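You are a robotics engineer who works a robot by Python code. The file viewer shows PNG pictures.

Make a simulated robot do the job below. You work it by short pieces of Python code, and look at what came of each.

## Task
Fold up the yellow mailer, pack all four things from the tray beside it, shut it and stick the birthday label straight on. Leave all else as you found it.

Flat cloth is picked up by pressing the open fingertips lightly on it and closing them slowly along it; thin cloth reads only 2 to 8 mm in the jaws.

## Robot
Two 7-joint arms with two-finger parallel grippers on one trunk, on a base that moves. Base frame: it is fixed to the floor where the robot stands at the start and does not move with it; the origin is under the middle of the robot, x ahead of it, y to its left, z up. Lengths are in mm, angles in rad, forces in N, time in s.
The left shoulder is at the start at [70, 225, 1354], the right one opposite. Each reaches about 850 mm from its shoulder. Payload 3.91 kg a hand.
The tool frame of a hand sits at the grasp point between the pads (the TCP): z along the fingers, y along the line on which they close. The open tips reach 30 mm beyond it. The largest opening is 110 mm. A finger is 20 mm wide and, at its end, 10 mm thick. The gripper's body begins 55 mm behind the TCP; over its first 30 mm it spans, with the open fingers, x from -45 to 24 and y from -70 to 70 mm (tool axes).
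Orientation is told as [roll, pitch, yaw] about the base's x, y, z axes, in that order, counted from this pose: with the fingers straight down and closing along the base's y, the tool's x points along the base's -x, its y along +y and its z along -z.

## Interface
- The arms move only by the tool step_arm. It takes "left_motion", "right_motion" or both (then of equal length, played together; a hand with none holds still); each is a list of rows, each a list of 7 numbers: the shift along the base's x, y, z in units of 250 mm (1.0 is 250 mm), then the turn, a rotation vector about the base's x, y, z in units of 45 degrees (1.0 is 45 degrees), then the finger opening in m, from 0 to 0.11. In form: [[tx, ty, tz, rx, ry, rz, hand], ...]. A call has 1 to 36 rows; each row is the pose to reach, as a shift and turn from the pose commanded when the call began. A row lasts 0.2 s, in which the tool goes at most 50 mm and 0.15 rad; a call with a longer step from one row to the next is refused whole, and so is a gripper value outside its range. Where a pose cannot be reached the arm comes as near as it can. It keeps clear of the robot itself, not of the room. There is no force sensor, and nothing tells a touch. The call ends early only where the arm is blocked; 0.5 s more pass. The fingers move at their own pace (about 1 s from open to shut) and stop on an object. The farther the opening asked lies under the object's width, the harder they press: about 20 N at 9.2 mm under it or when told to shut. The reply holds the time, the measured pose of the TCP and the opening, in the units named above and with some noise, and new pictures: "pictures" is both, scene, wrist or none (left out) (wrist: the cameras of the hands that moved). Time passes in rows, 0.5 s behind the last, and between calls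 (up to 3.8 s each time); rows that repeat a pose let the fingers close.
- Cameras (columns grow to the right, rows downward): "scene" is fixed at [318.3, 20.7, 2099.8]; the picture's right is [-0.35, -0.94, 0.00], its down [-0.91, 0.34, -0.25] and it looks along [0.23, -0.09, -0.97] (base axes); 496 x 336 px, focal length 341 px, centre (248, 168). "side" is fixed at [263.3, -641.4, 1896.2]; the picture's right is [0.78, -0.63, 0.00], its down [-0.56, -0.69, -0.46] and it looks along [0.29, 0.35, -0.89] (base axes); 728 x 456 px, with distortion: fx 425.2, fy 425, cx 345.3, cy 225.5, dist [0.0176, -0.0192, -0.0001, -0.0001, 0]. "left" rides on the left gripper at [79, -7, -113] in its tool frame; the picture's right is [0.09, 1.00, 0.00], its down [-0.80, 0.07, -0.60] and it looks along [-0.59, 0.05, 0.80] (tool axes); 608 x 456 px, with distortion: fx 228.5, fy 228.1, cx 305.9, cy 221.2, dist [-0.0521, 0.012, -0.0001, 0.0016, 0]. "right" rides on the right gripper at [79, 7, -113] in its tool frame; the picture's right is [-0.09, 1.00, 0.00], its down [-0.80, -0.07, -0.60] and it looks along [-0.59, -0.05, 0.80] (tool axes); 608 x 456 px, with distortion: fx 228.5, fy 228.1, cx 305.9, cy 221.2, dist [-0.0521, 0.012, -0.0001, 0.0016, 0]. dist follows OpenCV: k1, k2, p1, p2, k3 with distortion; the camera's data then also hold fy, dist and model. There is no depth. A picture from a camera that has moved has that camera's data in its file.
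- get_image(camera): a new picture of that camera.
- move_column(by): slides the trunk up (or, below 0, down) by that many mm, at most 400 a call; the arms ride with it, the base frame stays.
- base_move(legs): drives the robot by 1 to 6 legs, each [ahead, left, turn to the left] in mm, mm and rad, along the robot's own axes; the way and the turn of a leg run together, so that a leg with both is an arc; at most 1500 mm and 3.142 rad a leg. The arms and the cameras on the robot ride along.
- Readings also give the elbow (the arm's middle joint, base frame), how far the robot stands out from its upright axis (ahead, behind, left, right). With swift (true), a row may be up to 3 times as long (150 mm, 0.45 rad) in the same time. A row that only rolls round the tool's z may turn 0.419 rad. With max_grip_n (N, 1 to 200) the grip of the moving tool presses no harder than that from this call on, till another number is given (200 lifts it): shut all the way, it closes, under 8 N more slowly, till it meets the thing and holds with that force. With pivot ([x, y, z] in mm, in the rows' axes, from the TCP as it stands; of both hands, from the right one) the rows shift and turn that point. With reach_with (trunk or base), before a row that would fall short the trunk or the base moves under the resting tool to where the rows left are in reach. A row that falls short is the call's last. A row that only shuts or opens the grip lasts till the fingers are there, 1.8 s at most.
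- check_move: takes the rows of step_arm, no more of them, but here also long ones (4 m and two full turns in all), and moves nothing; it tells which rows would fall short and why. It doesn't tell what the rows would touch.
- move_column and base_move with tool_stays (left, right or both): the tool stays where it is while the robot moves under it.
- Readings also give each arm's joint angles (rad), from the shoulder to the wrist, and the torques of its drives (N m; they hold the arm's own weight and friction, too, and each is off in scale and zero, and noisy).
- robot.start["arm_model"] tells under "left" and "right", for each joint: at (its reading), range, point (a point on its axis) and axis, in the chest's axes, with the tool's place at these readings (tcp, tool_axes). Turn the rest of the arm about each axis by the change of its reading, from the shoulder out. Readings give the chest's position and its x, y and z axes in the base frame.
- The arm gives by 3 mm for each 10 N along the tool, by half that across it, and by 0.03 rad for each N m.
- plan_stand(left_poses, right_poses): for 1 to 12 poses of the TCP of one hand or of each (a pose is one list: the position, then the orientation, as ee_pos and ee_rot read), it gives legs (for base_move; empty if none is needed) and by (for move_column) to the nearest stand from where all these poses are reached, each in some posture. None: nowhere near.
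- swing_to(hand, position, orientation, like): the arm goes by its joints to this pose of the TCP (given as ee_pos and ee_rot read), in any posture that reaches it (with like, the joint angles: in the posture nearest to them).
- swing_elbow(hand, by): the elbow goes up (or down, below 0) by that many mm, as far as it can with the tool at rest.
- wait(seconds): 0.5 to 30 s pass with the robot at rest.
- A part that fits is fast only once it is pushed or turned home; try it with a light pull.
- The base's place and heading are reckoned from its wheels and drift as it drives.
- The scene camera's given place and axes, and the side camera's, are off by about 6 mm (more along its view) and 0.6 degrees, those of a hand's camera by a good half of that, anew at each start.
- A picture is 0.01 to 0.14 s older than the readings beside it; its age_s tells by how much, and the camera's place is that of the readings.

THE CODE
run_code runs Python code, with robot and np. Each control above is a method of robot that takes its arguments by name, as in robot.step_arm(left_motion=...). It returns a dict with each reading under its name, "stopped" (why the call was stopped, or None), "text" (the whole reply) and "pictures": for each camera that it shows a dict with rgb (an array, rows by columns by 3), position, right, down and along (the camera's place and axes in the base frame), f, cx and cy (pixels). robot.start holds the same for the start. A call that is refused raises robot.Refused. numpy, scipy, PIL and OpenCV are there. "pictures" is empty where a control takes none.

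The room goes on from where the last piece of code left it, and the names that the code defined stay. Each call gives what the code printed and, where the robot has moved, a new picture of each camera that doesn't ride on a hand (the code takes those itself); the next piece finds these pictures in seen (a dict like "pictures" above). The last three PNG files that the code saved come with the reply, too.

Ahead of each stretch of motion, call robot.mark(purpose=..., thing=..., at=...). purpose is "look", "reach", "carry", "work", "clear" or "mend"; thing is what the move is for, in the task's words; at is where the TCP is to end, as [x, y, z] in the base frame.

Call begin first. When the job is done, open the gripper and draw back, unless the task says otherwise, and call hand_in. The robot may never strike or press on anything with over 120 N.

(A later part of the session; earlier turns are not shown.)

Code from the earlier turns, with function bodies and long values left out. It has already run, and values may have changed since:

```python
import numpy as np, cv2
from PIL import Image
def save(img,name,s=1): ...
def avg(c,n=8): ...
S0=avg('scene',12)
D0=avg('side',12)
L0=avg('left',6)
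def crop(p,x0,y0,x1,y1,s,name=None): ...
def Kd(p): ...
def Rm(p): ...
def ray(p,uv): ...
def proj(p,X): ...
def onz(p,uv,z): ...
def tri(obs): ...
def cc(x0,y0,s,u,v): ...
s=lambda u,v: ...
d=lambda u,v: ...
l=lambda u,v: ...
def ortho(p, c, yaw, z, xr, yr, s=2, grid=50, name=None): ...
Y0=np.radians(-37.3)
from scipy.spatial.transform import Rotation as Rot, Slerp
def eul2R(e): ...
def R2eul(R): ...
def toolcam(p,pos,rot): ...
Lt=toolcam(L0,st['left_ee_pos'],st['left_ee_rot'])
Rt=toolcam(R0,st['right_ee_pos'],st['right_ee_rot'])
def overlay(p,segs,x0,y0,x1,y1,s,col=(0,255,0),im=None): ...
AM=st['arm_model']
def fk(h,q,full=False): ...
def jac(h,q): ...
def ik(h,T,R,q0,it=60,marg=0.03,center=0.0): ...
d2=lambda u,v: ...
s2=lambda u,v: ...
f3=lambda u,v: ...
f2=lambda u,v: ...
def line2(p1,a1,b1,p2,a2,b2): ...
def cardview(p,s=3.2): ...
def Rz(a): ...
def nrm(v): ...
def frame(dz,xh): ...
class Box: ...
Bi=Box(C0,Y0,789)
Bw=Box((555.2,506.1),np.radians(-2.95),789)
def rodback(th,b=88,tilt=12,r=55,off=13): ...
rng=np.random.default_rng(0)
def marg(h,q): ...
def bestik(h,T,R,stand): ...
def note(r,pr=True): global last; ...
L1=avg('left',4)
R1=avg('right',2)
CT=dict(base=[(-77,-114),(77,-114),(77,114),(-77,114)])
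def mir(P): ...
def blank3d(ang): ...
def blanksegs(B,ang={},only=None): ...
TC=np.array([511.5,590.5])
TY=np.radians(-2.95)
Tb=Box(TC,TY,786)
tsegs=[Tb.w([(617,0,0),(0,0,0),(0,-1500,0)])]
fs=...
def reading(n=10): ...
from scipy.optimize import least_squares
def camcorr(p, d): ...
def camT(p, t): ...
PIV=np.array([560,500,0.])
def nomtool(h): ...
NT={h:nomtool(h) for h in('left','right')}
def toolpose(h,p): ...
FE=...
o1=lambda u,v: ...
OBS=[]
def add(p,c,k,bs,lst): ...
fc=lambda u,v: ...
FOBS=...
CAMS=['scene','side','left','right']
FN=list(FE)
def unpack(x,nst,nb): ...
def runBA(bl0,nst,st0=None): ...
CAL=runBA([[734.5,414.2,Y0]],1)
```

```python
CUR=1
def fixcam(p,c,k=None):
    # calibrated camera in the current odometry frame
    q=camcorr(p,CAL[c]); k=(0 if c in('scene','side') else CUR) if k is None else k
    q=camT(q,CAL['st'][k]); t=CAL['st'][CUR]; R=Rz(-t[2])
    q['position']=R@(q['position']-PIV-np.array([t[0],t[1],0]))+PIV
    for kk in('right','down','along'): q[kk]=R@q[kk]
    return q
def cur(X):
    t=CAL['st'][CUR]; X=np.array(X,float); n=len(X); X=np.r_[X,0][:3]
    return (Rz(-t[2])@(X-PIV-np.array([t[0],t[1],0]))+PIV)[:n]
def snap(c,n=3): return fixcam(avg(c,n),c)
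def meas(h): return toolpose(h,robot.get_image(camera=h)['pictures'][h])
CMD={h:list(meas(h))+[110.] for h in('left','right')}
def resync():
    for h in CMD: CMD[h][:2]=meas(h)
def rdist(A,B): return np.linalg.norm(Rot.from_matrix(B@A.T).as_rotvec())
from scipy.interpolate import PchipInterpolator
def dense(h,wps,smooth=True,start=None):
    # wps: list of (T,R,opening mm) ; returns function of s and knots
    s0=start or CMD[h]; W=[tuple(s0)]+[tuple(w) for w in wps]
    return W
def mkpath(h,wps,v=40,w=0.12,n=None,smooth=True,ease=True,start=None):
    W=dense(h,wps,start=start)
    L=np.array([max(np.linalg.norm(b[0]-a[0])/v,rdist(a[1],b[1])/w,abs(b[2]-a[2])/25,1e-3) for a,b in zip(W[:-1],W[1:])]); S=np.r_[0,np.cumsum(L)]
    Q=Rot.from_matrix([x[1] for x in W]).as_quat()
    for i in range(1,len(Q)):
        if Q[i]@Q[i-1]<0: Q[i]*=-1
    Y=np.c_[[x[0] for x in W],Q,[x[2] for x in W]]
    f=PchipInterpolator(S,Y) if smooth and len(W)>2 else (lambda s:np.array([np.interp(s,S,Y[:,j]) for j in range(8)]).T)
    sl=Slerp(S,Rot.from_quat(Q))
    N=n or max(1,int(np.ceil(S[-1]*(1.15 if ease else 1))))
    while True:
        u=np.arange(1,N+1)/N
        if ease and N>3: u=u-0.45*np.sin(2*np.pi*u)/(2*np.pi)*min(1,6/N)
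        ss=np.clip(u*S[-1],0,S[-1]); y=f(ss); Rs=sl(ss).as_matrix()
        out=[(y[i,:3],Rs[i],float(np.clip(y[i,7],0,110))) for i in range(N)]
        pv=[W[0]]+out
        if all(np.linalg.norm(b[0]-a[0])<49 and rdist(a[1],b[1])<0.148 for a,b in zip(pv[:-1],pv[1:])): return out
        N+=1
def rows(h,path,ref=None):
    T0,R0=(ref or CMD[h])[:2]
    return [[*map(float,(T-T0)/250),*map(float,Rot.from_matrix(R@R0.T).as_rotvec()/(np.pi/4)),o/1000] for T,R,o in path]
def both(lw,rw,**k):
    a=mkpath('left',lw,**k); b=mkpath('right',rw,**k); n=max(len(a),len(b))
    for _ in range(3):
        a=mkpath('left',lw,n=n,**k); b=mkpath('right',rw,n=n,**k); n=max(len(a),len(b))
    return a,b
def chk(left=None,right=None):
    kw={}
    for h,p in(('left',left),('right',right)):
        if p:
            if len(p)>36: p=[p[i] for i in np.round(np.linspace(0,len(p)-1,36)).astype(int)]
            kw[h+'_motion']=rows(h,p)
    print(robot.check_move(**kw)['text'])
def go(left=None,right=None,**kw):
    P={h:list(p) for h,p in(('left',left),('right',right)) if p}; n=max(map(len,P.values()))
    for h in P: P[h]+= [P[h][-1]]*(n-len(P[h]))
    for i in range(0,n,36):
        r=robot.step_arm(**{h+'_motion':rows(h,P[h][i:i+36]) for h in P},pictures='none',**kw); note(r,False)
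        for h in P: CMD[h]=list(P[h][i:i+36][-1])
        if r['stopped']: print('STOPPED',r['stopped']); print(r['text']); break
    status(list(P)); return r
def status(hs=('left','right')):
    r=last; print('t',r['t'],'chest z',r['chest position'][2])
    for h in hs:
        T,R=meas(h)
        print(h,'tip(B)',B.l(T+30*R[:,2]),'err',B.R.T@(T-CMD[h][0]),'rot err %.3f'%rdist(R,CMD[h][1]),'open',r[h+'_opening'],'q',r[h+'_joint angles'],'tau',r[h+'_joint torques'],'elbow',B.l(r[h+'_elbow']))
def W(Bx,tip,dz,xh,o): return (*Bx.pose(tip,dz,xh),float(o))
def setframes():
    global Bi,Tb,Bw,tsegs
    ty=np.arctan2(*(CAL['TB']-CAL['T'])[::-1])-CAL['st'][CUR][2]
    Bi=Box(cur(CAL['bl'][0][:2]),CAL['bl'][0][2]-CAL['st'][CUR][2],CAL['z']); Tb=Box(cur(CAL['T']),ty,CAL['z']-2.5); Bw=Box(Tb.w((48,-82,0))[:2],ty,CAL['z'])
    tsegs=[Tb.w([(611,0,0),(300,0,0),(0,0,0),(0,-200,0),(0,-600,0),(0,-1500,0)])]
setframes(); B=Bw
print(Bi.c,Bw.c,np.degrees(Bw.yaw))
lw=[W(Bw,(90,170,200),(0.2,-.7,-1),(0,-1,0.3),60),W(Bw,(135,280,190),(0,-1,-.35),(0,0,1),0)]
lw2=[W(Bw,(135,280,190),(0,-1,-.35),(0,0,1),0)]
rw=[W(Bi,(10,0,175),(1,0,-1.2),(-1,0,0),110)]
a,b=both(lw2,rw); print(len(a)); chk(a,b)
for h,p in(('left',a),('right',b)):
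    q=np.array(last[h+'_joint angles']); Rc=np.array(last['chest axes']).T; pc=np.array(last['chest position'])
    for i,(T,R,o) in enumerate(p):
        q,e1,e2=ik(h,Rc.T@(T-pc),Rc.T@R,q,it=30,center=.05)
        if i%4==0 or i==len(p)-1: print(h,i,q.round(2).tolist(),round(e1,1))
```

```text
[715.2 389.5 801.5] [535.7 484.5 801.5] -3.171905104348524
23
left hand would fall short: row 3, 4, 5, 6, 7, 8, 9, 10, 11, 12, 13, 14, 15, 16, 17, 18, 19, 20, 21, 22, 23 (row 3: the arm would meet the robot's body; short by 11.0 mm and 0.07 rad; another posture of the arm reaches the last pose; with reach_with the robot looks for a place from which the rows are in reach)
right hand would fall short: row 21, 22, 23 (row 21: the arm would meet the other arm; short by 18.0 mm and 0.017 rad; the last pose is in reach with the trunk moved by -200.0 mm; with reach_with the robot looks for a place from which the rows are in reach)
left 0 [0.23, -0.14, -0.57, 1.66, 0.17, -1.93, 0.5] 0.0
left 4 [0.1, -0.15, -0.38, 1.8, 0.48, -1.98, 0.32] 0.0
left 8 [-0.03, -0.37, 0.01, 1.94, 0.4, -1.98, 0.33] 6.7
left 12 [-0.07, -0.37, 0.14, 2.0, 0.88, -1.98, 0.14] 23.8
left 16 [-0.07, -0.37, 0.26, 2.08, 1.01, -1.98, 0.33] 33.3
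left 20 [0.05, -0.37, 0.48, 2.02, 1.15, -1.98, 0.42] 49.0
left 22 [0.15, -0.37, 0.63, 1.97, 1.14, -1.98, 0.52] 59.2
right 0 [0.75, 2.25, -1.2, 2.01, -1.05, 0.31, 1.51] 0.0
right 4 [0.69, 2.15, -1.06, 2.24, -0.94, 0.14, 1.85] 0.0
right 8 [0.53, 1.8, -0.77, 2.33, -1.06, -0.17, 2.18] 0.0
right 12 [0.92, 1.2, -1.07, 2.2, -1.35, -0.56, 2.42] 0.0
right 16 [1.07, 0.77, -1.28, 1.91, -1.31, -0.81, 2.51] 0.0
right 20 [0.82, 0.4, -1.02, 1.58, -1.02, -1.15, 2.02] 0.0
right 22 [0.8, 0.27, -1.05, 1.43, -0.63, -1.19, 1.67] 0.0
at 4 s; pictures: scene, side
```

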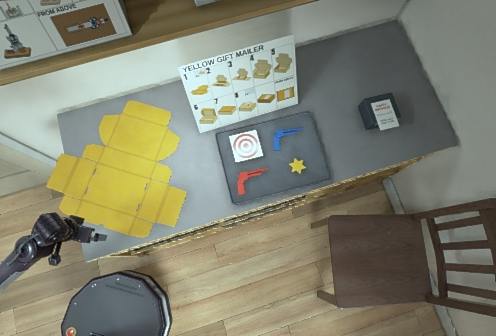

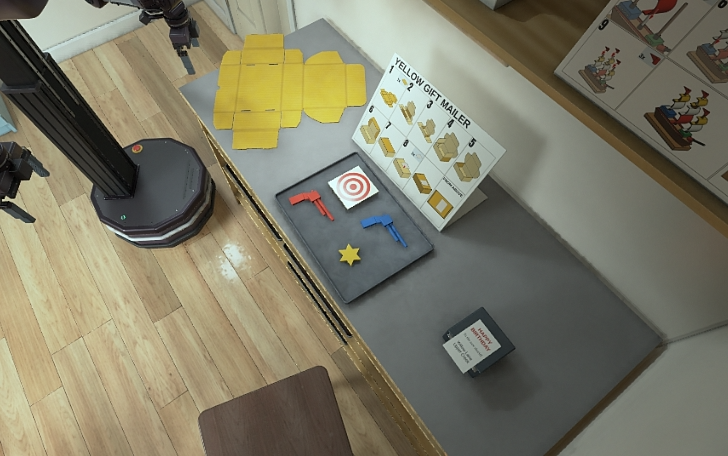

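```python
def chest(dz=0): return np.array(last['chest axes']).T,np.array(last['chest position'])+[0,0,dz]
def sols(h,T,R,dz=0,n=40):
    Rc,pc=chest(dz); rg=np.array(AM[h]['range']); out=[]
    for i in range(n):
        q,e1,e2=ik(h,Rc.T@(T-pc),Rc.T@R,rng.uniform(rg[:,0],rg[:,1])*.8,it=50)
        if e1<1 and e2<.01 and all(np.abs(q-o).max()>.25 for o in out): out.append(q)
    out.sort(key=lambda q:q[1])
    for q in out:
        P=fk(h,q,True)[2]; print('  ',q.round(2).tolist(),'marg %.2f'%marg(h,q),'elbow',B.l(pc+Rc@P[3]),'w5',B.l(pc+Rc@P[4]))
    return out
def track(h,path,q,dz=0,every=3,center=.03):
    Rc,pc=chest(dz); q=np.array(q,float)
    for i,p in enumerate(path):
        q,e1,e2=ik(h,Rc.T@(p[0]-pc),Rc.T@p[1],q,it=30,center=center)
        if i%every==0 or i==len(path)-1:
            P=fk(h,q,True)[2]; print(h,i,q.round(2).tolist(),'err %.1f marg %.2f'%(e1,marg(h,q)),'elbow',B.l(pc+Rc@P[3]),'w5',B.l(pc+Rc@P[4]),'w6',B.l(pc+Rc@P[5]))
    return q
print('wait'); sols('left',*lw2[0][:2])
print('rod0'); sols('left',*Bw.pose(*rodback(-10)),dz=-120)
print('rod110'); sols('left',*Bw.pose(*rodback(110)),dz=-120)
print('right'); sols('right',*rw[0][:2]);
print('right hold'); sols('right',*Bw.pose((10,0,0),(1,0,-1.2),(-1,0,0)),dz=-120);
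```

```text
wait
   [-0.55, 0.61, 0.52, 1.81, -1.24, 0.39, -2.94] marg 0.06 elbow [-145.5  617.7  337.6] w5 [129.3 543.8 312. ]
   [-0.85, 0.98, 0.38, 1.89, -0.65, 0.61, -2.69] marg 0.30 elbow [-103.1  677.9  431.2] w5 [116.2 532.7 319.6]
   [2.78, 1.48, 2.39, 1.9, 0.48, 0.65, -2.15] marg 0.18 elbow [ 28.1 648.  559.2] w5 [ 97.1 536.1 305.6]
   [0.48, 1.64, -1.54, 1.91, 0.37, 0.66, -2.2] marg 0.60 elbow [ 13.3 658.4 551. ] w5 [ 97.8 534.5 307.8]
   [1.02, 1.65, -2.04, 1.91, 0.3, 0.67, -2.23] marg 0.53 elbow [  5.1 663.5 545.9] w5 [ 98.3 533.8 309. ]
   [-0.16, 1.65, -0.94, 1.91, 0.45, 0.65, -2.16] marg 0.61 elbow [ 23.5 651.4 556.8] w5 [ 97.3 535.6 306.3]
   [1.52, 1.69, -2.48, 1.92, 0.2, 0.68, -2.28] marg 0.09 elbow [ -8.5 670.9 536.5] w5 [ 99.4 532.7 310.9]
   [-1.08, 1.9, -0.28, 1.86, 0.89, 0.55, -1.96] marg 0.07 elbow [ 80.7 596.6 577.8] w5 [ 99.  543.4 297.7]
rod0
   [0.1, 0.3, -0.11, 0.85, -1.21, 0.79, 2.86] marg 0.14 elbow [-63.1 452.1 147.5] w5 [142.2 365.4 -31.3]
   [0.51, 0.49, -1.91, 0.72, 1.42, 0.62, -1.37] marg 0.05 elbow [ 23.9 439.9 188.9] w5 [ 75.3 361.3 -80.9]
   [0.04, 0.5, -0.51, 1.1, -0.51, 1.01, -2.86] marg 0.14 elbow [-53.8 504.3 164.1] w5 [112.5 355.  -13.9]
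   [0.06, 0.56, -0.66, 1.14, -0.23, 1.03, -2.65] marg 0.35 elbow [-44.8 514.  171.4] w5 [ 99.3 352.6 -15.3]
   [0.4, 0.57, -1.57, 0.9, 1.12, 0.85, -1.62] marg 0.35 elbow [ 14.3 472.7 189. ] w5 [ 64.5 352.5 -65.3]
   [0.1, 0.6, -0.83, 1.14, 0.08, 1.04, -2.42] marg 0.58 elbow [-32.2 517.5 178.4] w5 [ 85.9 350.6 -21. ]
   [0.25, 0.63, -1.22, 1.06, 0.68, 0.98, -1.97] marg 0.79 elbow [ -4.5 503.1 187.1] w5 [ 67.  349.  -42.6]
rod110
   [-0.14, 0.17, 0.24, 1.56, -1.43, 0.14, 1.15] marg 0.04 elbow [-138.7  463.5  136.5] w5 [128.4 375.1  87.1]
   [-0.18, 0.43, -0.03, 1.63, -1.1, 0.37, 1.29] marg 0.36 elbow [-106.8  527.4  159.7] w5 [125.  370.2 103.5]
   [-0.16, 0.68, -0.29, 1.69, -0.76, 0.52, 1.47] marg 0.71 elbow [-65.7 570.2 194. ] w5 [116.7 366.1 112.4]
   [1.05, 0.99, -2.2, 1.69, 0.73, 0.53, 2.3] marg 0.36 elbow [105.2 529.3 332.4] w5 [ 93.2 371.7  94.5]
   [0.51, 1.08, -1.45, 1.74, 0.25, 0.62, 2.04] marg 0.78 elbow [ 55.2 577.8 294.9] w5 [ 93.9 366.8 106.2]
right
   [0.32, -0.35, -0.46, 1.37, 0.92, -0.96, -0.45] marg 0.05 elbow [-247.1   64.2  293. ] w5 [ 34.1  50.9 342. ]
   [0.37, -0.19, -0.61, 1.39, 0.83, -1.08, -0.19] marg 0.21 elbow [-257.5   20.3  285.2] w5 [ 24.1  40.6 329.3]
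   [0.47, 0.06, -0.8, 1.45, 0.43, -1.24, 0.42] marg 0.46 elbow [-272.   -54.4  290.9] w5 [  6.5   2.4 321.2]
   [0.61, 0.2, -0.9, 1.47, -0.17, -1.27, 1.1] marg 0.61 elbow [-268.6 -108.   316.3] w5 [  8.2 -41.2 340.5]
   [1.37, 0.23, -1.74, 1.36, -0.94, -0.77, 2.55] marg 0.45 elbow [-179.7 -171.1  488.6] w5 [ 59.3 -33.8 413.3]
   [0.89, 0.28, -1.14, 1.41, -0.75, -1.14, 1.86] marg 0.68 elbow [-234.9 -153.7  374.9] w5 [ 35.6 -61.8 380.7]
right hold
   [-0.5, -0.28, -0.24, 2.07, -0.03, -1.02, -0.57] marg 0.12 elbow [-450.1  167.8  171.5] w5 [-197.4   34.4  164.9]
   [-0.33, 0.19, -0.41, 2.07, -0.2, -0.99, 0.1] marg 0.44 elbow [-488.4   29.6  146.5] w5 [-205.2   -6.   160.8]
   [-0.18, 0.43, -0.56, 2.07, -0.26, -0.96, 0.44] marg 0.44 elbow [-485.6  -51.6  157.1] w5 [-201.1  -26.2  166.6]
   [0.13, 0.7, -0.89, 2.07, -0.28, -0.91, 0.86] marg 0.45 elbow [-456.  -147.7  196.6] w5 [-189.9  -45.   179.7]
   [1.1, 0.8, -1.9, 2.07, -0.22, -0.83, 1.57] marg 0.44 elbow [-340.2 -246.8  325.1] w5 [-163.2  -55.2  208.2]
   [0.56, 0.83, -1.33, 2.07, -0.27, -0.87, 1.21] marg 0.44 elbow [-408.8 -210.9  251.3] w5 [-177.4  -53.6  193.4]
   [0.83, 0.84, -1.62, 2.07, -0.25, -0.85, 1.39] marg 0.44 elbow [-376.2 -233.8  286.9] w5 [-170.2  -55.3  200.9]
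at 4 s; pictures: none, as the robot has not moved
```

```python
def rodback(th,b=96,tilt=13,r=52,off=13):
    th=np.radians(th); e=np.array([np.cos(th),0,np.sin(th)]); n=np.array([-np.sin(th),0,np.cos(th)]); t=np.radians(tilt)
    return np.array([77,b,0])+r*e-off*n, np.array([0,-np.cos(t),0])+np.sin(t)*n, -n
wait=W(Bw,(135,290,130),(0,-1,-.1),(0,0,-1),0)
print('wait'); ss=sols('left',*wait[:2])
print('rod0'); sols('left',*Bw.pose(*rodback(-10)),dz=-120)
print('rod115'); sols('left',*Bw.pose(*rodback(115)),dz=-120)
def swingsim(h,q1,dz=0):
    Rc,pc=chest(dz); q0=np.array(last[h+'_joint angles'])
    for u in np.linspace(0,1,9):
        T,R,P,A=fk(h,q0+(np.array(q1)-q0)*u,True); T=pc+Rc@T; R=Rc@R
        print('tip',B.l(T+30*R[:,2]),'cam',B.l(T+R@[90,0,-113]),'w6',B.l(pc+Rc@P[5]),'elbow',B.l(pc+Rc@P[3]))
q1=min(ss,key=lambda q:abs(q[1]-1.1)+abs(q[2]+.6)); print(q1); swingsim('left',q1)
```

```text
wait
   [-0.37, 0.59, 0.33, 1.34, -1.36, 0.65, -0.21] marg 0.11 elbow [-116.7  588.7  314.7] w5 [144.6 564.2 201.7]
   [-0.5, 0.84, 0.07, 1.47, -0.84, 0.9, 0.08] marg 0.62 elbow [-95.4 637.2 366.8] w5 [130.  549.6 214.7]
   [-0.45, 1.19, -0.5, 1.54, 0.18, 1.0, 0.72] marg 0.71 elbow [-32.2 656.5 433.9] w5 [ 93.3 544.5 203. ]
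   [0.76, 1.19, -2.24, 1.37, 1.23, 0.73, 1.37] marg 0.23 elbow [ 63.2 592.3 450.7] w5 [ 86.  563.4 167.4]
   [0.34, 1.28, -1.63, 1.46, 0.91, 0.88, 1.18] marg 0.56 elbow [ 31.2 623.8 451.1] w5 [ 81.7 554.4 178.6]
   [0.03, 1.29, -1.21, 1.49, 0.7, 0.94, 1.05] marg 0.77 elbow [ 11.5 637.8 448.7] w5 [ 82.8 550.2 186.3]
   [2.84, 1.9, 2.39, 1.53, 0.41, 0.98, 0.87] marg 0.12 elbow [-14.  650.9 442.1] w5 [ 87.6 546.3 196.3]
rod0
   [0.14, 0.24, 0.05, 0.72, -1.42, 0.67, -0.46] marg 0.04 elbow [-60.2 433.5 146. ] w5 [142.7 376.9 -47. ]
   [0.06, 0.37, -0.24, 0.95, -1.03, 0.92, -0.13] marg 0.44 elbow [-63.9 474.9 151.8] w5 [133.3 367.8 -25.1]
   [0.46, 0.5, -1.81, 0.73, 1.41, 0.69, 1.76] marg 0.06 elbow [ 16.6 447.5 185. ] w5 [ 67.3 364.6 -83.6]
   [0.03, 0.54, -0.59, 1.13, -0.34, 1.05, 0.4] marg 0.94 elbow [-51.9 514.4 168.8] w5 [101.1 360.  -16.7]
   [0.06, 0.59, -0.75, 1.15, -0.03, 1.07, 0.63] marg 0.94 elbow [-40.9 520.6 175.9] w5 [ 86.8 357.7 -21.1]
   [0.3, 0.61, -1.35, 0.99, 0.91, 0.96, 1.35] marg 0.55 elbow [ -0.1 493.6 186.2] w5 [ 59.  355.3 -56.7]
   [0.19, 0.63, -1.11, 1.09, 0.56, 1.03, 1.08] marg 0.90 elbow [-15.3 512.  184.6] w5 [ 65.4 354.9 -40. ]
rod115
   [-0.16, 0.21, 0.22, 1.59, -1.41, 0.15, -2.06] marg 0.06 elbow [-138.1  476.7  139.4] w5 [127.1 381.4  91.9]
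   [-0.2, 0.5, -0.07, 1.66, -1.05, 0.39, -1.9] marg 0.42 elbow [-100.6  543.9  168.8] w5 [122.4 375.8 108.6]
   [-0.13, 0.81, -0.42, 1.73, -0.59, 0.56, -1.66] marg 0.78 elbow [-44.5 589.2 217.6] w5 [110.7 371.4 117.1]
   [1.19, 0.94, -2.44, 1.69, 0.86, 0.48, -0.86] marg 0.13 elbow [118.8 510.2 347.6] w5 [ 94.3 380.3  94.3]
   [0.1, 1.02, -0.86, 1.76, -0.16, 0.62, -1.42] marg 0.76 elbow [  8.5 598.2 263.2] w5 [ 99.9 371.2 115.8]
   [1.01, 1.04, -2.14, 1.72, 0.64, 0.55, -0.98] marg 0.42 elbow [ 99.  542.2 333.4] w5 [ 91.7 377.6 100. ]
   [0.29, 1.08, -1.14, 1.76, 0.04, 0.63, -1.31] marg 0.75 elbow [ 32.3 593.  282.8] w5 [ 95.9 372.1 113.2]
   [0.77, 1.1, -1.8, 1.74, 0.43, 0.59, -1.09] marg 0.76 elbow [ 77.1 566.2 317.3] w5 [ 91.5 375.3 105.2]
   [0.56, 1.11, -1.51, 1.75, 0.26, 0.62, -1.19] marg 0.76 elbow [ 58.3 580.4 303.1] w5 [ 92.8 373.7 109. ]
[-0.4  1.2 -0.5  1.5  0.2  1.   0.7]
tip [ 22.9  -8.9 153.7] cam [-52.5  40.4 296.7] w6 [ 23.1  -8.4 373.7] elbow [-105.7  311.7  269.7]
tip [84.2 10.4 86.3] cam [-17.6  71.8 206.4] w6 [ 45.9  39.4 301. ] elbow [-98.7 366.5 258. ]
tip [140.8  43.9  40.1] cam [ 18.4 117.2 130.6] w6 [ 63.4  98.7 238.6] elbow [-93.2 422.6 256.8]
tip [186.3  85.   16.5] cam [ 53.3 172.5  72.9] w6 [ 76.7 166.7 188.9] elbow [-88.1 477.4 266. ]
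tip [215.3 127.6  13.8] cam [ 84.7 232.6  35.2] w6 [ 87.4 239.7 153.5] elbow [-82.2 528.6 285.4]
tip [223.9 168.   28. ] cam [110.  292.3  17.2] w6 [ 97.1 314.  132.9] elbow [-74.3 573.8 313.6]
tip [211.2 206.1  54.3] cam [127.3 347.8  16.5] w6 [107.4 386.  126.8] elbow [-63.7 611.2 349.2]
tip [179.6 245.2  88.8] cam [135.5 397.3  30. ] w6 [119.7 452.  133.8] elbow [-49.7 639.2 390.1]
tip [135. 290. 130.] cam [135.  441.3  54.7] w6 [135.  508.9 151.9] elbow [-32.2 656.5 433.9]
at 4 s; pictures: none, as the robot has not moved
```

```python
wait=W(Bw,(135,290,215),(0,-1,-.15),(0,0,-1),0)
Rc,pc=chest(); q1,e1,e2=ik('left',Rc.T@(wait[0]-pc),Rc.T@wait[1],[-.35,1.25,-.55,1.55,.1,1.0,.7]); print(q1.round(2).tolist(),e1); swingsim('left',q1)
robot.mark(purpose='reach',thing='back wall of the mailer',at=wait[0].tolist())
r=note(robot.swing_to(hand='left',position=wait[0].tolist(),orientation=R2eul(wait[1]).tolist(),like=q1.tolist()))
CMD['left']=[wait[0],wait[1],110.]; status()
rw=[W(Bi,(25,0,170),(1,0,-1),(-1,0,0),110)]
b=mkpath('right',rw); print(len(b)); chk(right=b)
```

```text
[-0.97, 1.64, -0.25, 1.81, 0.8, 0.78, 1.14] 0.016407048822441185
tip [ 22.9  -8.9 153.7] cam [-52.5  40.4 296.7] w6 [ 23.1  -8.4 373.7] elbow [-105.7  311.7  269.7]
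tip [89.3 58.7 63.6] cam [-15.9  96.9 190.2] w6 [ 55.9  71.  280.7] elbow [-105.2  391.5  254.6]
tip [155.1 150.7   9.3] cam [ 20.7 177.2 108.2] w6 [ 74.2 165.8 213.3] elbow [-106.4  471.8  261.3]
tip [213.9 244.9  -1.3] cam [ 58.1 269.1  59.4] w6 [ 83.7 264.4 175. ] elbow [-104.6  545.4  288.8]
tip [258.3 316.5  27.6] cam [ 94.9 355.5  45.8] w6 [ 90.3 355.6 164.1] elbow [-95.8 605.9 333.3]
tip [279.5 348.9  80.3] cam [127.4 419.9  60.6] w6 [ 98.3 430.  175. ] elbow [-77.4 648.3 388.6]
tip [268.  342.  136.6] cam [149.1 453.1  90.8] w6 [109.5 481.4 198.7] elbow [-48.7 669.4 447.2]
tip [218.3 313.5 182.2] cam [153.  457.5 122.5] w6 [122.9 506.9 225.8] elbow [-11.1 667.9 501.2]
tip [135. 290. 215.] cam [135.  444.8 147.2] w6 [135.  507.6 247.6] elbow [ 32.  645.1 543.5]
t 8.9 stopped None base [216.2, 759.1, -0.631] chest z 1353.6
t 8.9 chest z 1353.6
left tip(B) [134.7 288.3 217.2] err [-0.3 -1.7  2. ] rot err 0.006 open 109.8 q [-0.785, 1.607, -0.408, 1.806, 0.757, 0.808, 1.124] tau [5.67, 11.86, 3.88, 1.76, 1.53, 0.08, 0.0] elbow [ 25.7 648.3 543.1]
right tip(B) [-492.3 -346.1  276.4] err [-0.5 -0.2  0.2] rot err 0.000 open 110.0 q [0.81, 2.253, -1.232, 1.944, -1.133, 0.314, 1.414] tau [-0.49, 9.66, 6.5, -1.93, 0.05, -0.04, 0.09] elbow [-632.9 -114.2  676.2]
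22
every row is in reach
at 9 s; pictures: scene, side
```

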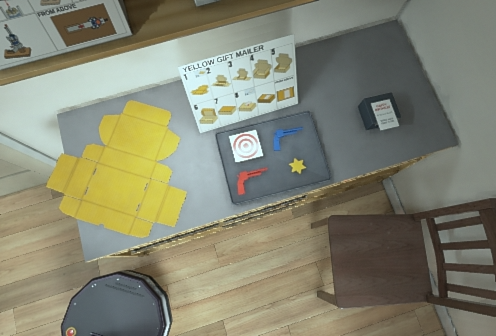

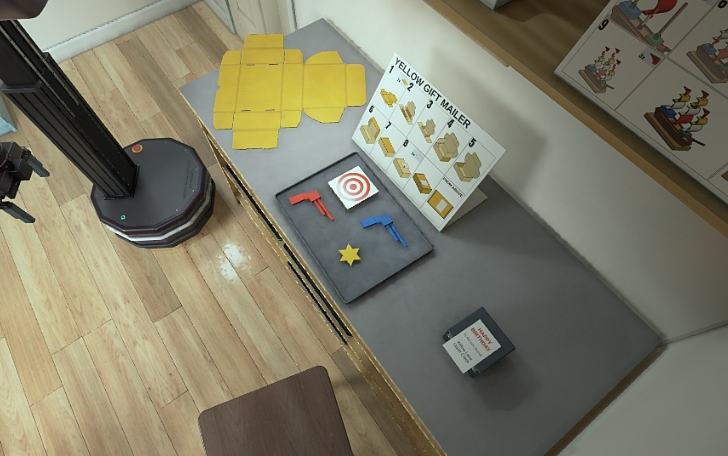

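```python
rw=[W(Bi,(10,0,185),(0.45,0,-1),(-1,0,0),110)]
lw=[W(Bw,(135,290,140),(0,-1,.05),(0,0,-1),0)]
a,b=both(lw,rw)
robot.mark(purpose='reach',thing='base of the yellow mailer',at=Bi.pose((25,0,0),(1,0,-1),(-1,0,0))[0].tolist())
go(a,b)
R2=avg('right',4); S2=avg('scene',4)
r=note(robot.move_column(by=-120))
for h in CMD: CMD[h][0]=CMD[h][0]+[0,0,-120]
status()
R3=avg('right',4); L3=avg('left',3)
Image.fromarray(overlay(fixcam(R2,'right'),blanksegs(Bi)+tsegs,0,0,608,290,2.5)).save('a.png')
Image.fromarray(overlay(fixcam(R3,'right'),blanksegs(Bi)+tsegs,0,0,608,290,2.5)).save('b.png')
Image.fromarray(overlay(fixcam(L3,'left'),blanksegs(Bi)+tsegs,0,0,608,290,2.5)).save('c.png')
```

```text
t 14.2 chest z 1354.2
left tip(B) [134.  289.8 140.3] err [-0.9 -0.2  0.3] rot err 0.004 open 0.0 q [-0.391, 1.101, -0.552, 1.45, 0.307, 1.154, 0.806] tau [3.63, 14.11, 4.94, 3.05, 1.01, 0.33, 0.02] elbow [-43.1 646.9 411.7]
right tip(B) [191.9 -90.3 186.2] err [-0.8  0.3  1.2] rot err 0.003 open 110.0 q [1.445, 0.145, -1.688, 1.162, -1.168, -0.424, 2.56] tau [20.19, -0.05, 7.47, 1.07, 0.46, -0.38, 0.07] elbow [-160.8 -157.1  513.9]
t 16.3 stopped None base [216.5, 759.5, -0.63] chest z 1232.7
t 16.3 chest z 1232.7
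left tip(B) [134.4 290.4  21.7] err [-0.7  0.4  1.7] rot err 0.004 open 0.0 q [-0.394, 1.103, -0.548, 1.452, 0.309, 1.155, 0.808] tau [4.68, 13.08, 4.64, 2.27, 0.99, 0.32, -0.03] elbow [-42.6 646.3 294. ]
right tip(B) [192.1 -90.4  67.8] err [-0.7  0.3  2.8] rot err 0.004 open 110.0 q [1.454, 0.145, -1.698, 1.164, -1.166, -0.415, 2.566] tau [19.74, -0.97, 7.25, 0.95, 0.56, -0.29, 0.05] elbow [-162.1 -156.7  392.7]
at 16 s; pictures: scene, side, a.png, b.png, c.png
```

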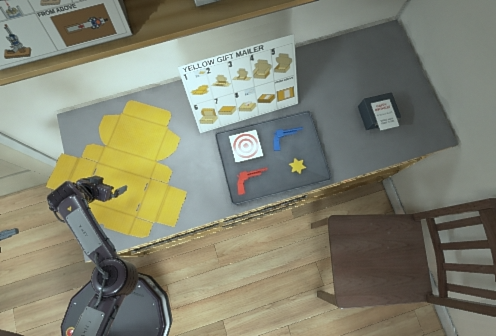

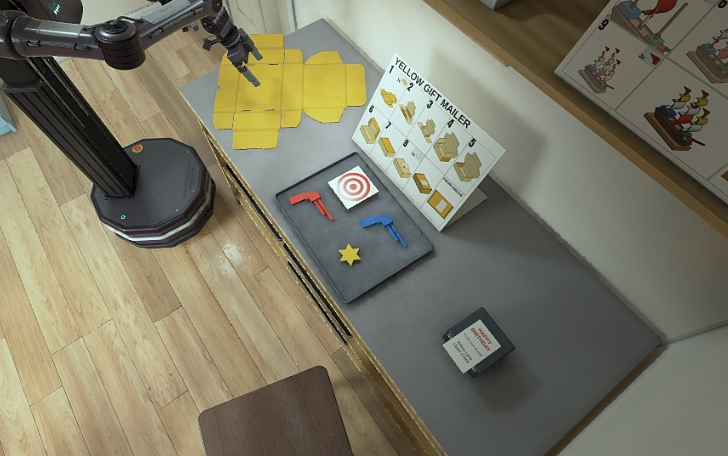

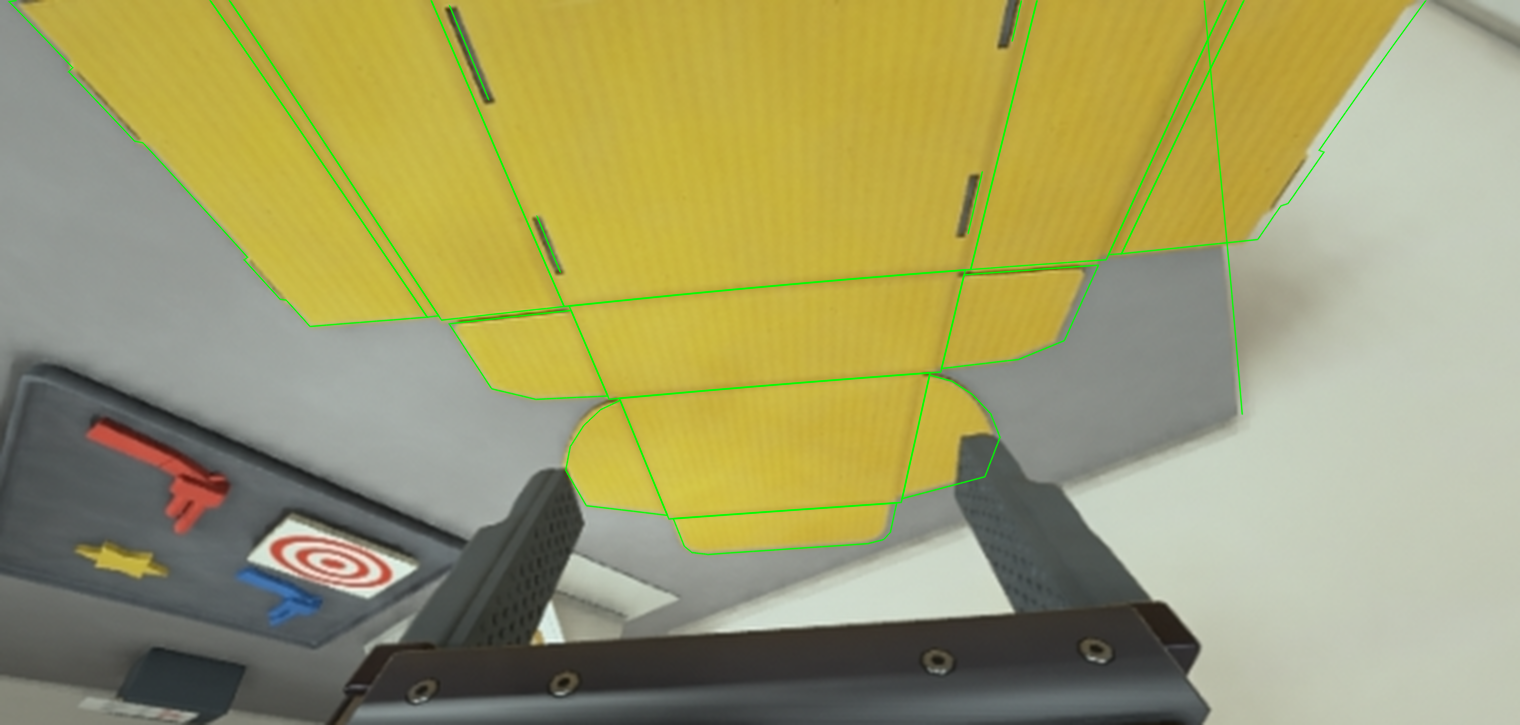

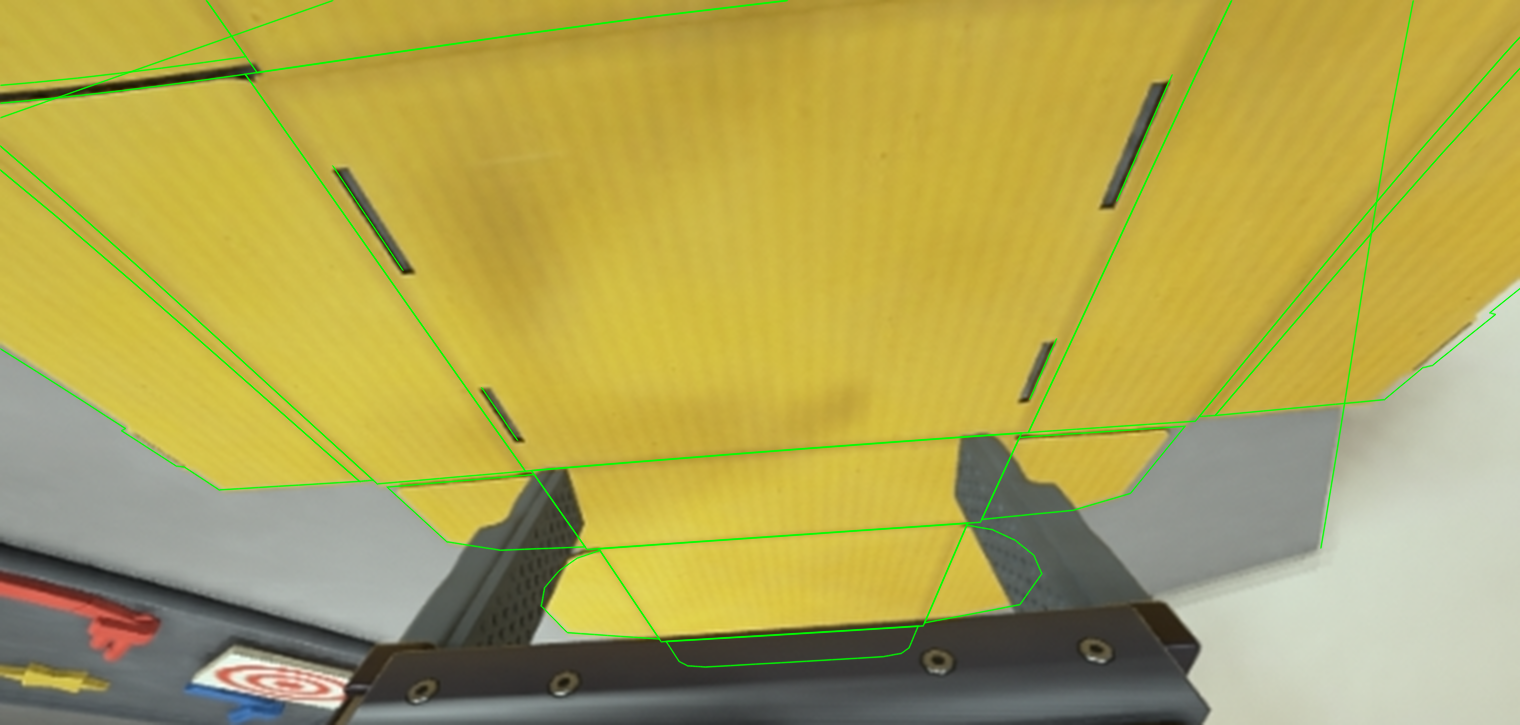

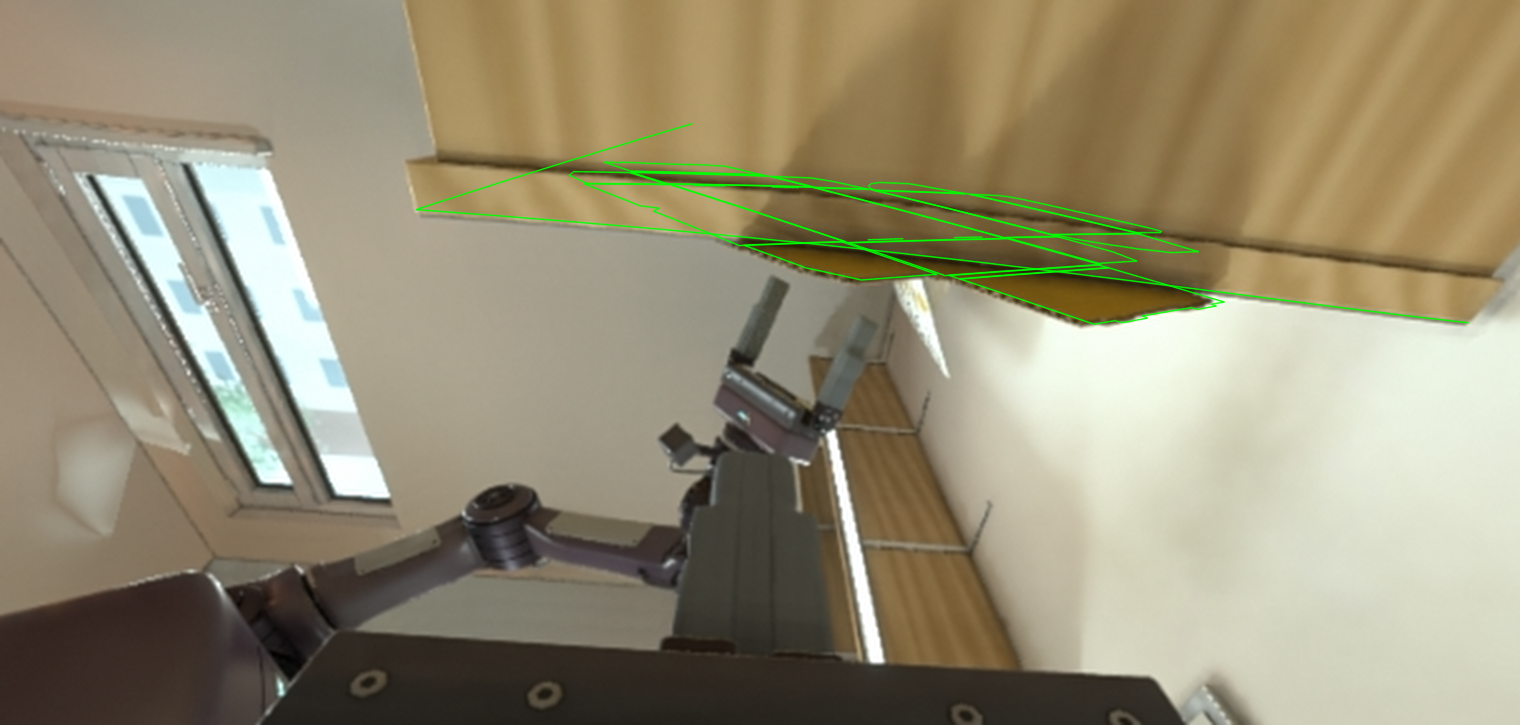

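```python
FE['slotB2']=(56,107); FN=list(FE)
g=lambda u,v:cc(0,0,2.5,u,v)
add(R2,'right',1,0,[('slotF1',-1,g(451,7)),('slotF2',-1,g(490,102)),('slotB1',-1,g(538,217)),('slotB2',-1,g(560,274)),('slotF2',1,g(1003,47)),('slotB1',1,g(974,175)),('slotB2',1,g(961,236)),('slitB',-1,g(568,309)),('slitB',1,g(959,273)),('wtipB',-1,g(311,325)),('wtipB',1,g(1250,240)),('TB',0,g(1239,414))])
add(R3,'right',1,0,[('slotF1',-1,g(340,169)),('slotF2',-1,g(409,273)),('slotB1',-1,g(486,388)),('slotB2',-1,g(520,442)),('slotF1',1,g(1160,82)),('slotF2',1,g(1107,208)),('slotB1',1,g(1048,342)),('slotB2',1,g(1024,402)),('slitF',-1,g(256,71)),('slitB',1,g(1015,436)),('wtipB',-1,g(221,489)),('wtipB',1,g(1378,400)),('TB',0,g(1319,548))])
add(L3,'left',1,0,[('T',0,g(417,213)),('TB',0,g(1468,322)),('wtipF',1,g(1082,324)),('wtipB',1,g(1217,302))])
CAL=runBA([[715,403,Y0]],1,CAL['st'][1:]); print(CAL['F']); setframes()
Image.fromarray(overlay(fixcam(R3,'right'),blanksegs(Bi),110,15,230,125,8)).save('a.png')
ortho(fixcam(R3,'right'),Bi.c,Bi.yaw,Bi.c[2],(-100,160),(-280,280),2.8,grid=20,name='b.png')
ortho(fixcam(R2,'right'),Bi.c,Bi.yaw,Bi.c[2],(-60,390),(-280,280),2.5,grid=20,name='c.png');
```

```text
rms px 0.3276437465184624 worst [('right', 'wtipB', 1, array([-1.2, -0. ])), ('scene', 'notch', 1, array([ 1.2, -0.1])), ('left', 'earF2', 1, array([-0.9,  0. ])), ('left', 'notch', 1, array([-0.9, -0.4]))]
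scene [ 2.2  0.7 -8. ] [-0.4  0.5 -0. ] sd [4.9 4.6 5.4] [0.2 0.2 0.2]
side [ 0.7  6.  -4.7] [-0.1 -0.5  0.2] sd [4.3 5.  6. ] [0.2 0.2 0.2]
left [ 2.4 -2.4  7.7] [-0.   0.3  0.3] sd [0.4 0.6 0.6] [0.1 0.1 0.1]
right [ 0.1 -0.8 -2.6] [-0.   0.2  0. ] sd [0.5 0.4 0.5] [0.1 0.1 0.1]
stands [(array([0., 0.]), np.float64(0.0)), (array([ 0.4, 10.9]), np.float64(-0.01))] z 802.8158143681111 sd 0.3982462843227567 T [492.9 579.8] [1102.2  546.4] blank [(array([715. , 400.2]), np.float64(-37.75))]
{'wtipF': array([-70.4, 262.5]), 'wtipB': array([ 69.9, 264.3]), 'slitF': array([-78. , 110.1]), 'slitB': array([ 78. , 109.8]), 'frontC': array([-148.4,  108.9]), 'notch': array([-139.1,    0. ]), 'slotF1': array([-55.7, 106.1]), 'slotF2': array([-24.5, 106.3]), 'slotB1': array([ 25.3, 106. ]), 'earF1': array([-130.8,  181.3]), 'earF2': array([-143.3,  157.2]), 'lidC': array([297.7,  99.7]), 'lidH': array([150.7, 105.2]), 'slotB2': array([ 56.4, 106.6])}
at 16 s; pictures: a.png, b.png, c.png
```

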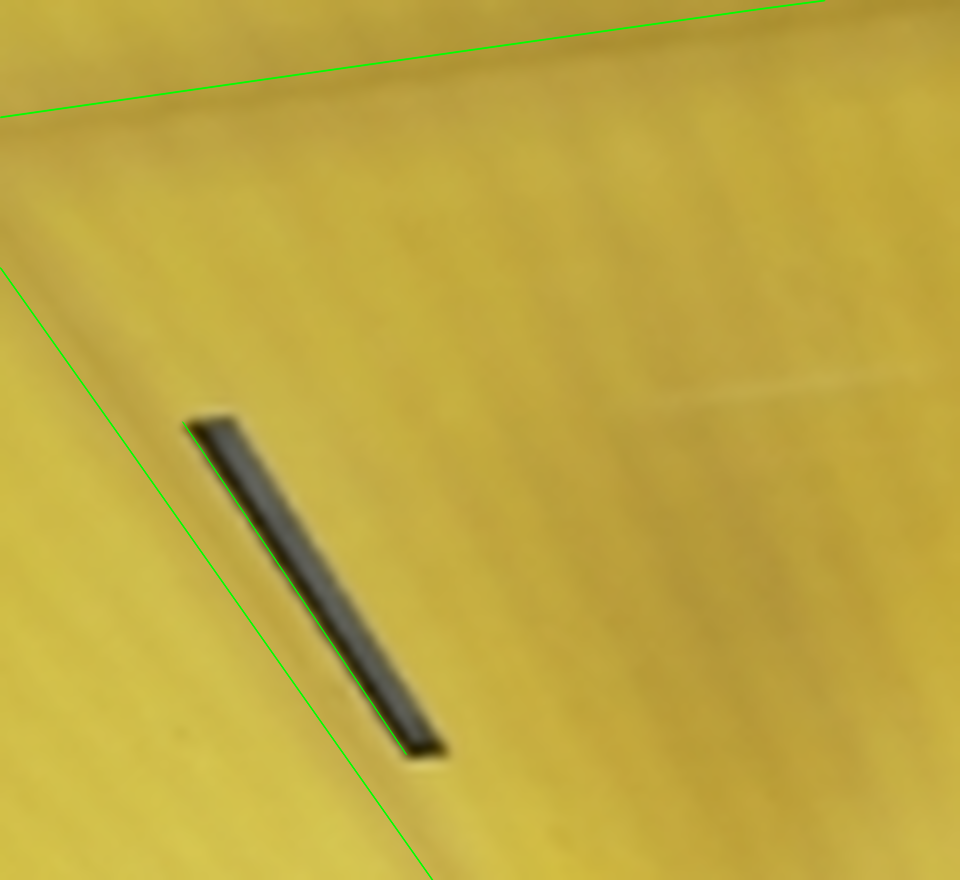

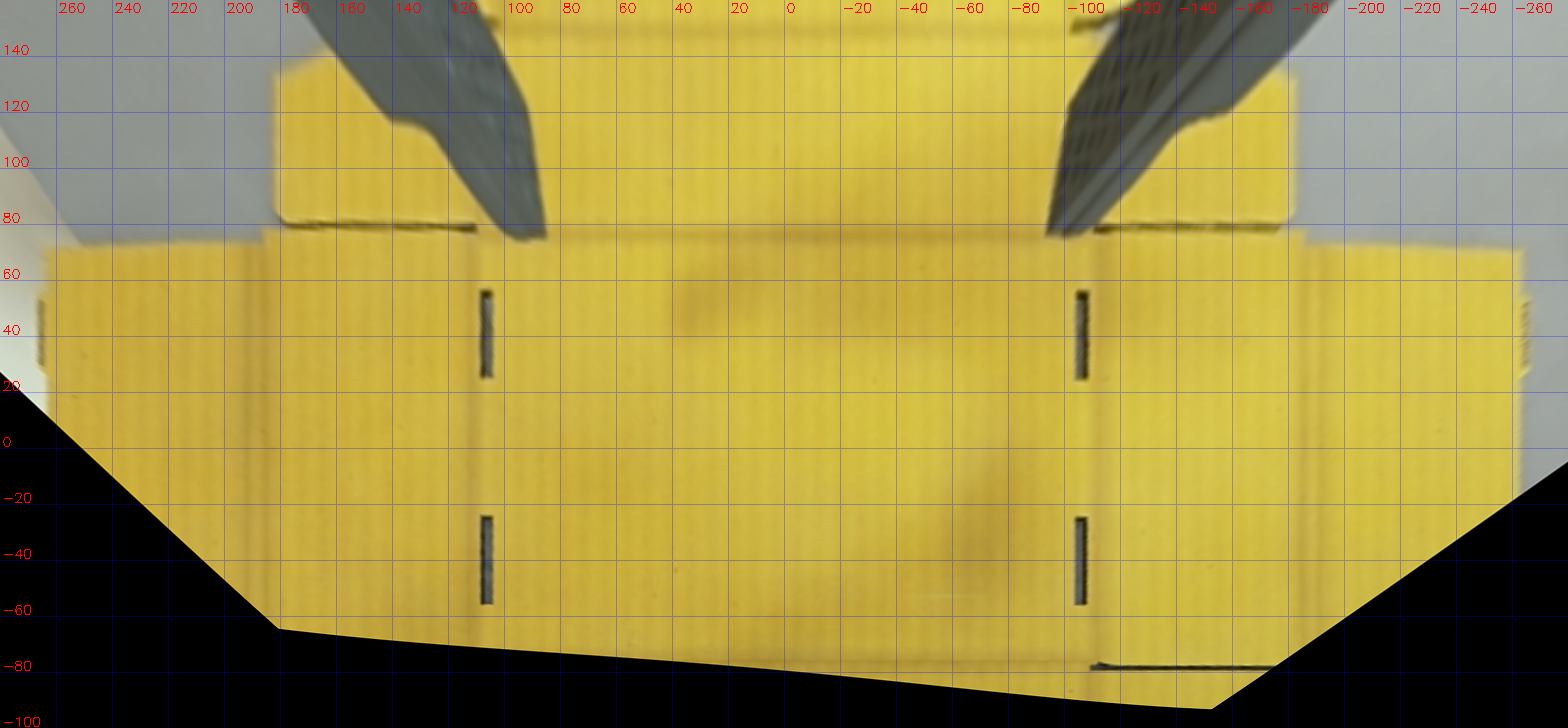

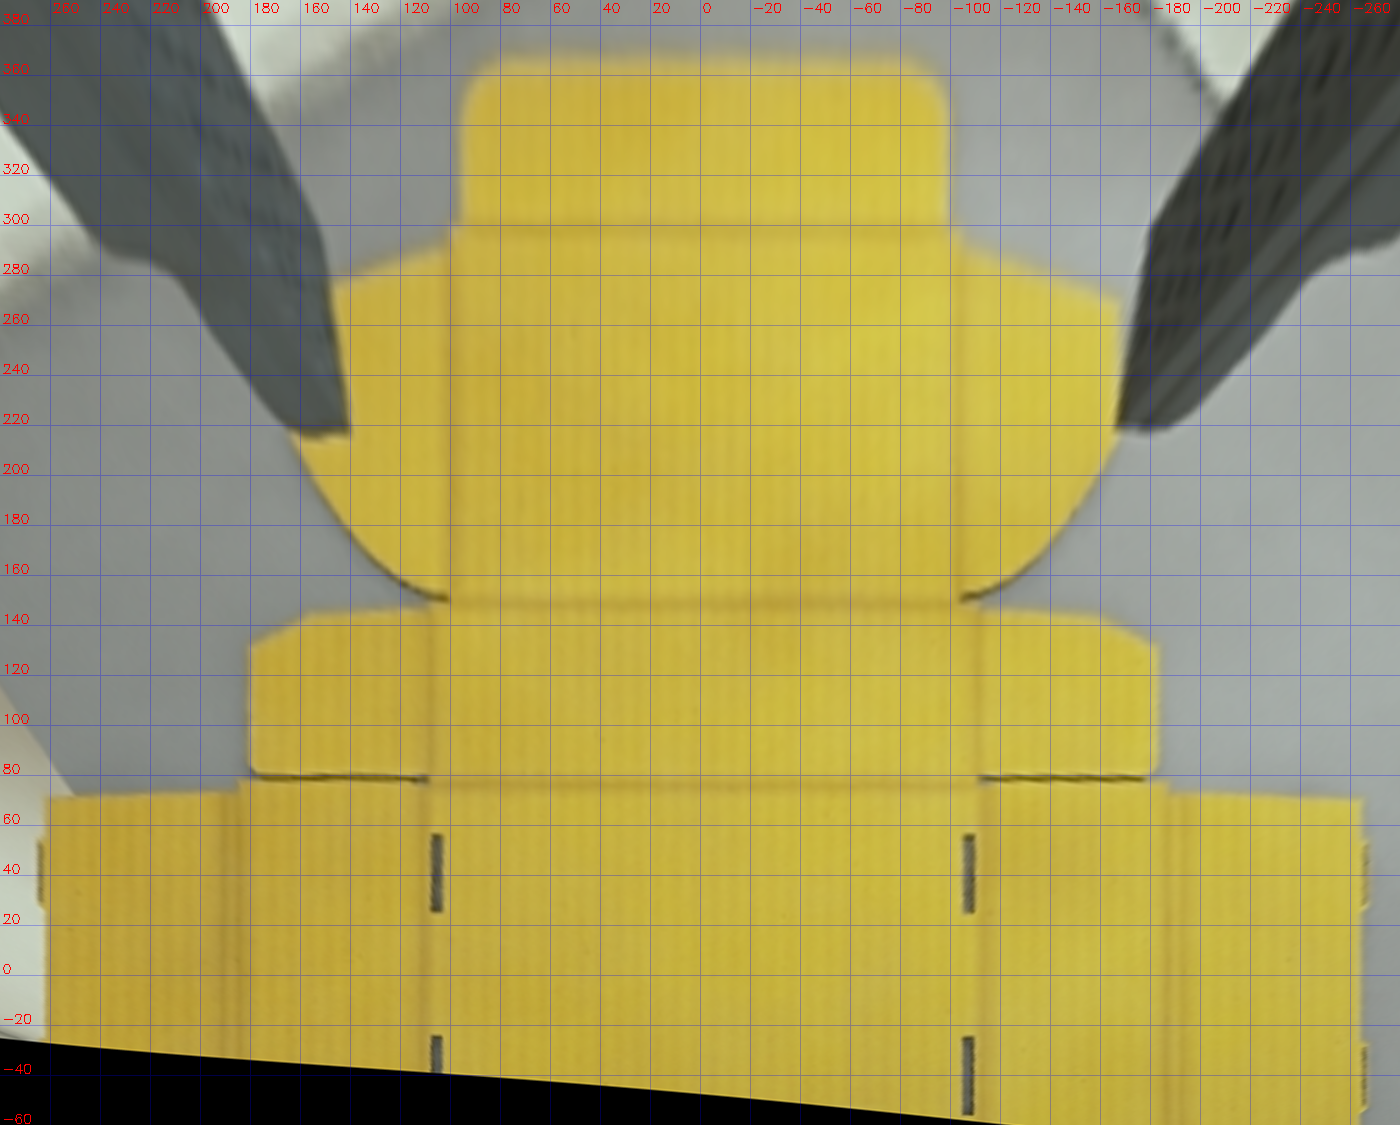

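```python
def blank3d(ang):
    g=lambda k:np.radians(ang.get(k,0)); out={}
    def hinge(M,p,ax,th):
        R=Rot.from_rotvec(np.array(ax,float)*th).as_matrix(); T=np.eye(4); T[:3,:3]=R; p=np.array([p[0],p[1],-0.5]); T[:3,3]=p-R@p; return M@T
    def put(n,M,P):
        P=np.array([(a,b,0,1) for a,b in P],float); out[n]=(P@M.T)[:,:3]; FR[n]=M
    FR={}; I=np.eye(4); put('base',I,[(-76,-112),(76,-112),(76,112),(-76,112)])
    F=hinge(I,(-76,0),(0,1,0),g('F')); put('F',F,[(-76,-109),(-148.5,-109),(-148.5,-10),(-139,0),(-148.5,10),(-148.5,109),(-76,109)])
    Bk=hinge(I,(76,0),(0,-1,0),g('B')); put('B',Bk,[(76,-109),(149.3,-109),(149.3,109),(76,109)])
    Ld=hinge(Bk,(149.3,0),(0,-1,0),g('lid')); put('lid',Ld,[(149.3,-102.5),(298,-102.5),(298,102.5),(149.3,102.5)])
    put('tuck',hinge(Ld,(298,0),(0,-1,0),g('tuck')),[(298,-98),(346,-98),(360,-92),(366,-78),(366,78),(360,92),(346,98),(298,98)])
    for sd,sg in(('L',1),('R',-1)):
        m=lambda P:[(a,b*sg) for a,b in P]; ax=(sg,0,0)
        put('eF'+sd,hinge(F,(0,109*sg),ax,g('eF'+sd)),m([(-79,109),(-79,182),(-131.5,182),(-143.5,158),(-146.5,109)]))
        put('eB'+sd,hinge(Bk,(0,109*sg),ax,g('eB'+sd)),m([(79,109),(79,182),(131.5,182),(143.5,158),(146.5,109)]))
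        put('w'+sd,hinge(Ld,(0,102.5*sg),ax,g('w'+sd)),m([(151,102.5),(157,119),(172,136),(193,152),(220,167),(270,167),(293,102.5)]))
        O=hinge(I,(0,112*sg),ax,g('o'+sd)); put('o'+sd,O,m([(-77.5,112),(77.5,112),(77.5,185.5),(-77.5,185.5)]))
        s1=ang.get('s'+sd,ang.get('i'+sd,0)/2)
        Sp=hinge(O,(0,185.5*sg),ax,np.radians(s1)); put('s'+sd,Sp,m([(-74,185.5),(74,185.5),(74,191.5),(-74,191.5)]))
        put('i'+sd,hinge(Sp,(0,191.5*sg),ax,np.radians(ang.get('i'+sd,0)-s1)),m([(-73.5,191.5),(73.5,191.5),(71,263.3),(54,263.3),(52,266.5),(29,266.5),(27,263.3),(-27,263.3),(-29,266.5),(-52,266.5),(-54,263.3),(-71,263.3)]))
    blank3d.FR=FR
    return out
def blanksegs(Bx,ang={},only=None):
    segs=[Bx.w(np.vstack([P,P[:1]])) for k,P in blank3d(ang).items() if only is None or k in only]
    for sa in(1,-1):
        for sb in(1,-1): segs.append(Bx.w([(25*sa,106.3*sb,0),(56*sa,106.3*sb,0)]))
    return segs
def dforce(h,r0,r1):
    q=np.array(r1[h+'_joint angles']); T,R,J=jac(h,q); Rc=np.array(r1['chest axes']).T
    dt=np.array(r1[h+'_joint torques'])-np.array(r0[h+'_joint torques']); w=np.array([1,1,1.5,1.5,5,5,8.])
    F=np.linalg.lstsq((J[:3].T/1000)*w[:,None],dt*w,rcond=None)[0]
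    return B.R.T@Rc@F  # force exerted by the hand
B=Bi
hold=lambda Bx,z,a=25:W(Bx,(a,0,z),(1,0,-1),(-1,0,0),110)
r0=go(right=mkpath('right',[hold(Bi,13)],v=25))
r1=go(right=mkpath('right',[hold(Bi,4.3)],v=4,ease=False))
print(dforce('right',r0,r1))
R4=avg('right',3)
Image.fromarray(overlay(fixcam(R4,'right'),blanksegs(Bi),0,60,608,290,2.5)).save('a.png')
```

```text
t 17.7 chest z 1232.7
right tip(B) [25.7  1.6 14.3] err [0.7 1.6 1.2] rot err 0.002 open 110.0 q [1.354, 0.185, -1.92, 1.299, -0.717, -0.805, 2.532] tau [19.16, -0.34, 7.34, 1.56, 0.87, -0.55, 0.05] elbow [-250.7 -270.3  358.8]
t 18.6 chest z 1233.2
right tip(B) [23.9 -0.2  8.4] err [-1.2 -0.1  3.9] rot err 0.007 open 110.0 q [1.356, 0.171, -1.955, 1.283, -0.695, -0.792, 2.545] tau [16.6, -1.37, 6.44, 1.24, 0.62, -0.14, 0.01] elbow [-249.9 -263.5  359.2]
[ 0.7  0.7 -4.4]
at 19 s; pictures: scene, side, a.png
```

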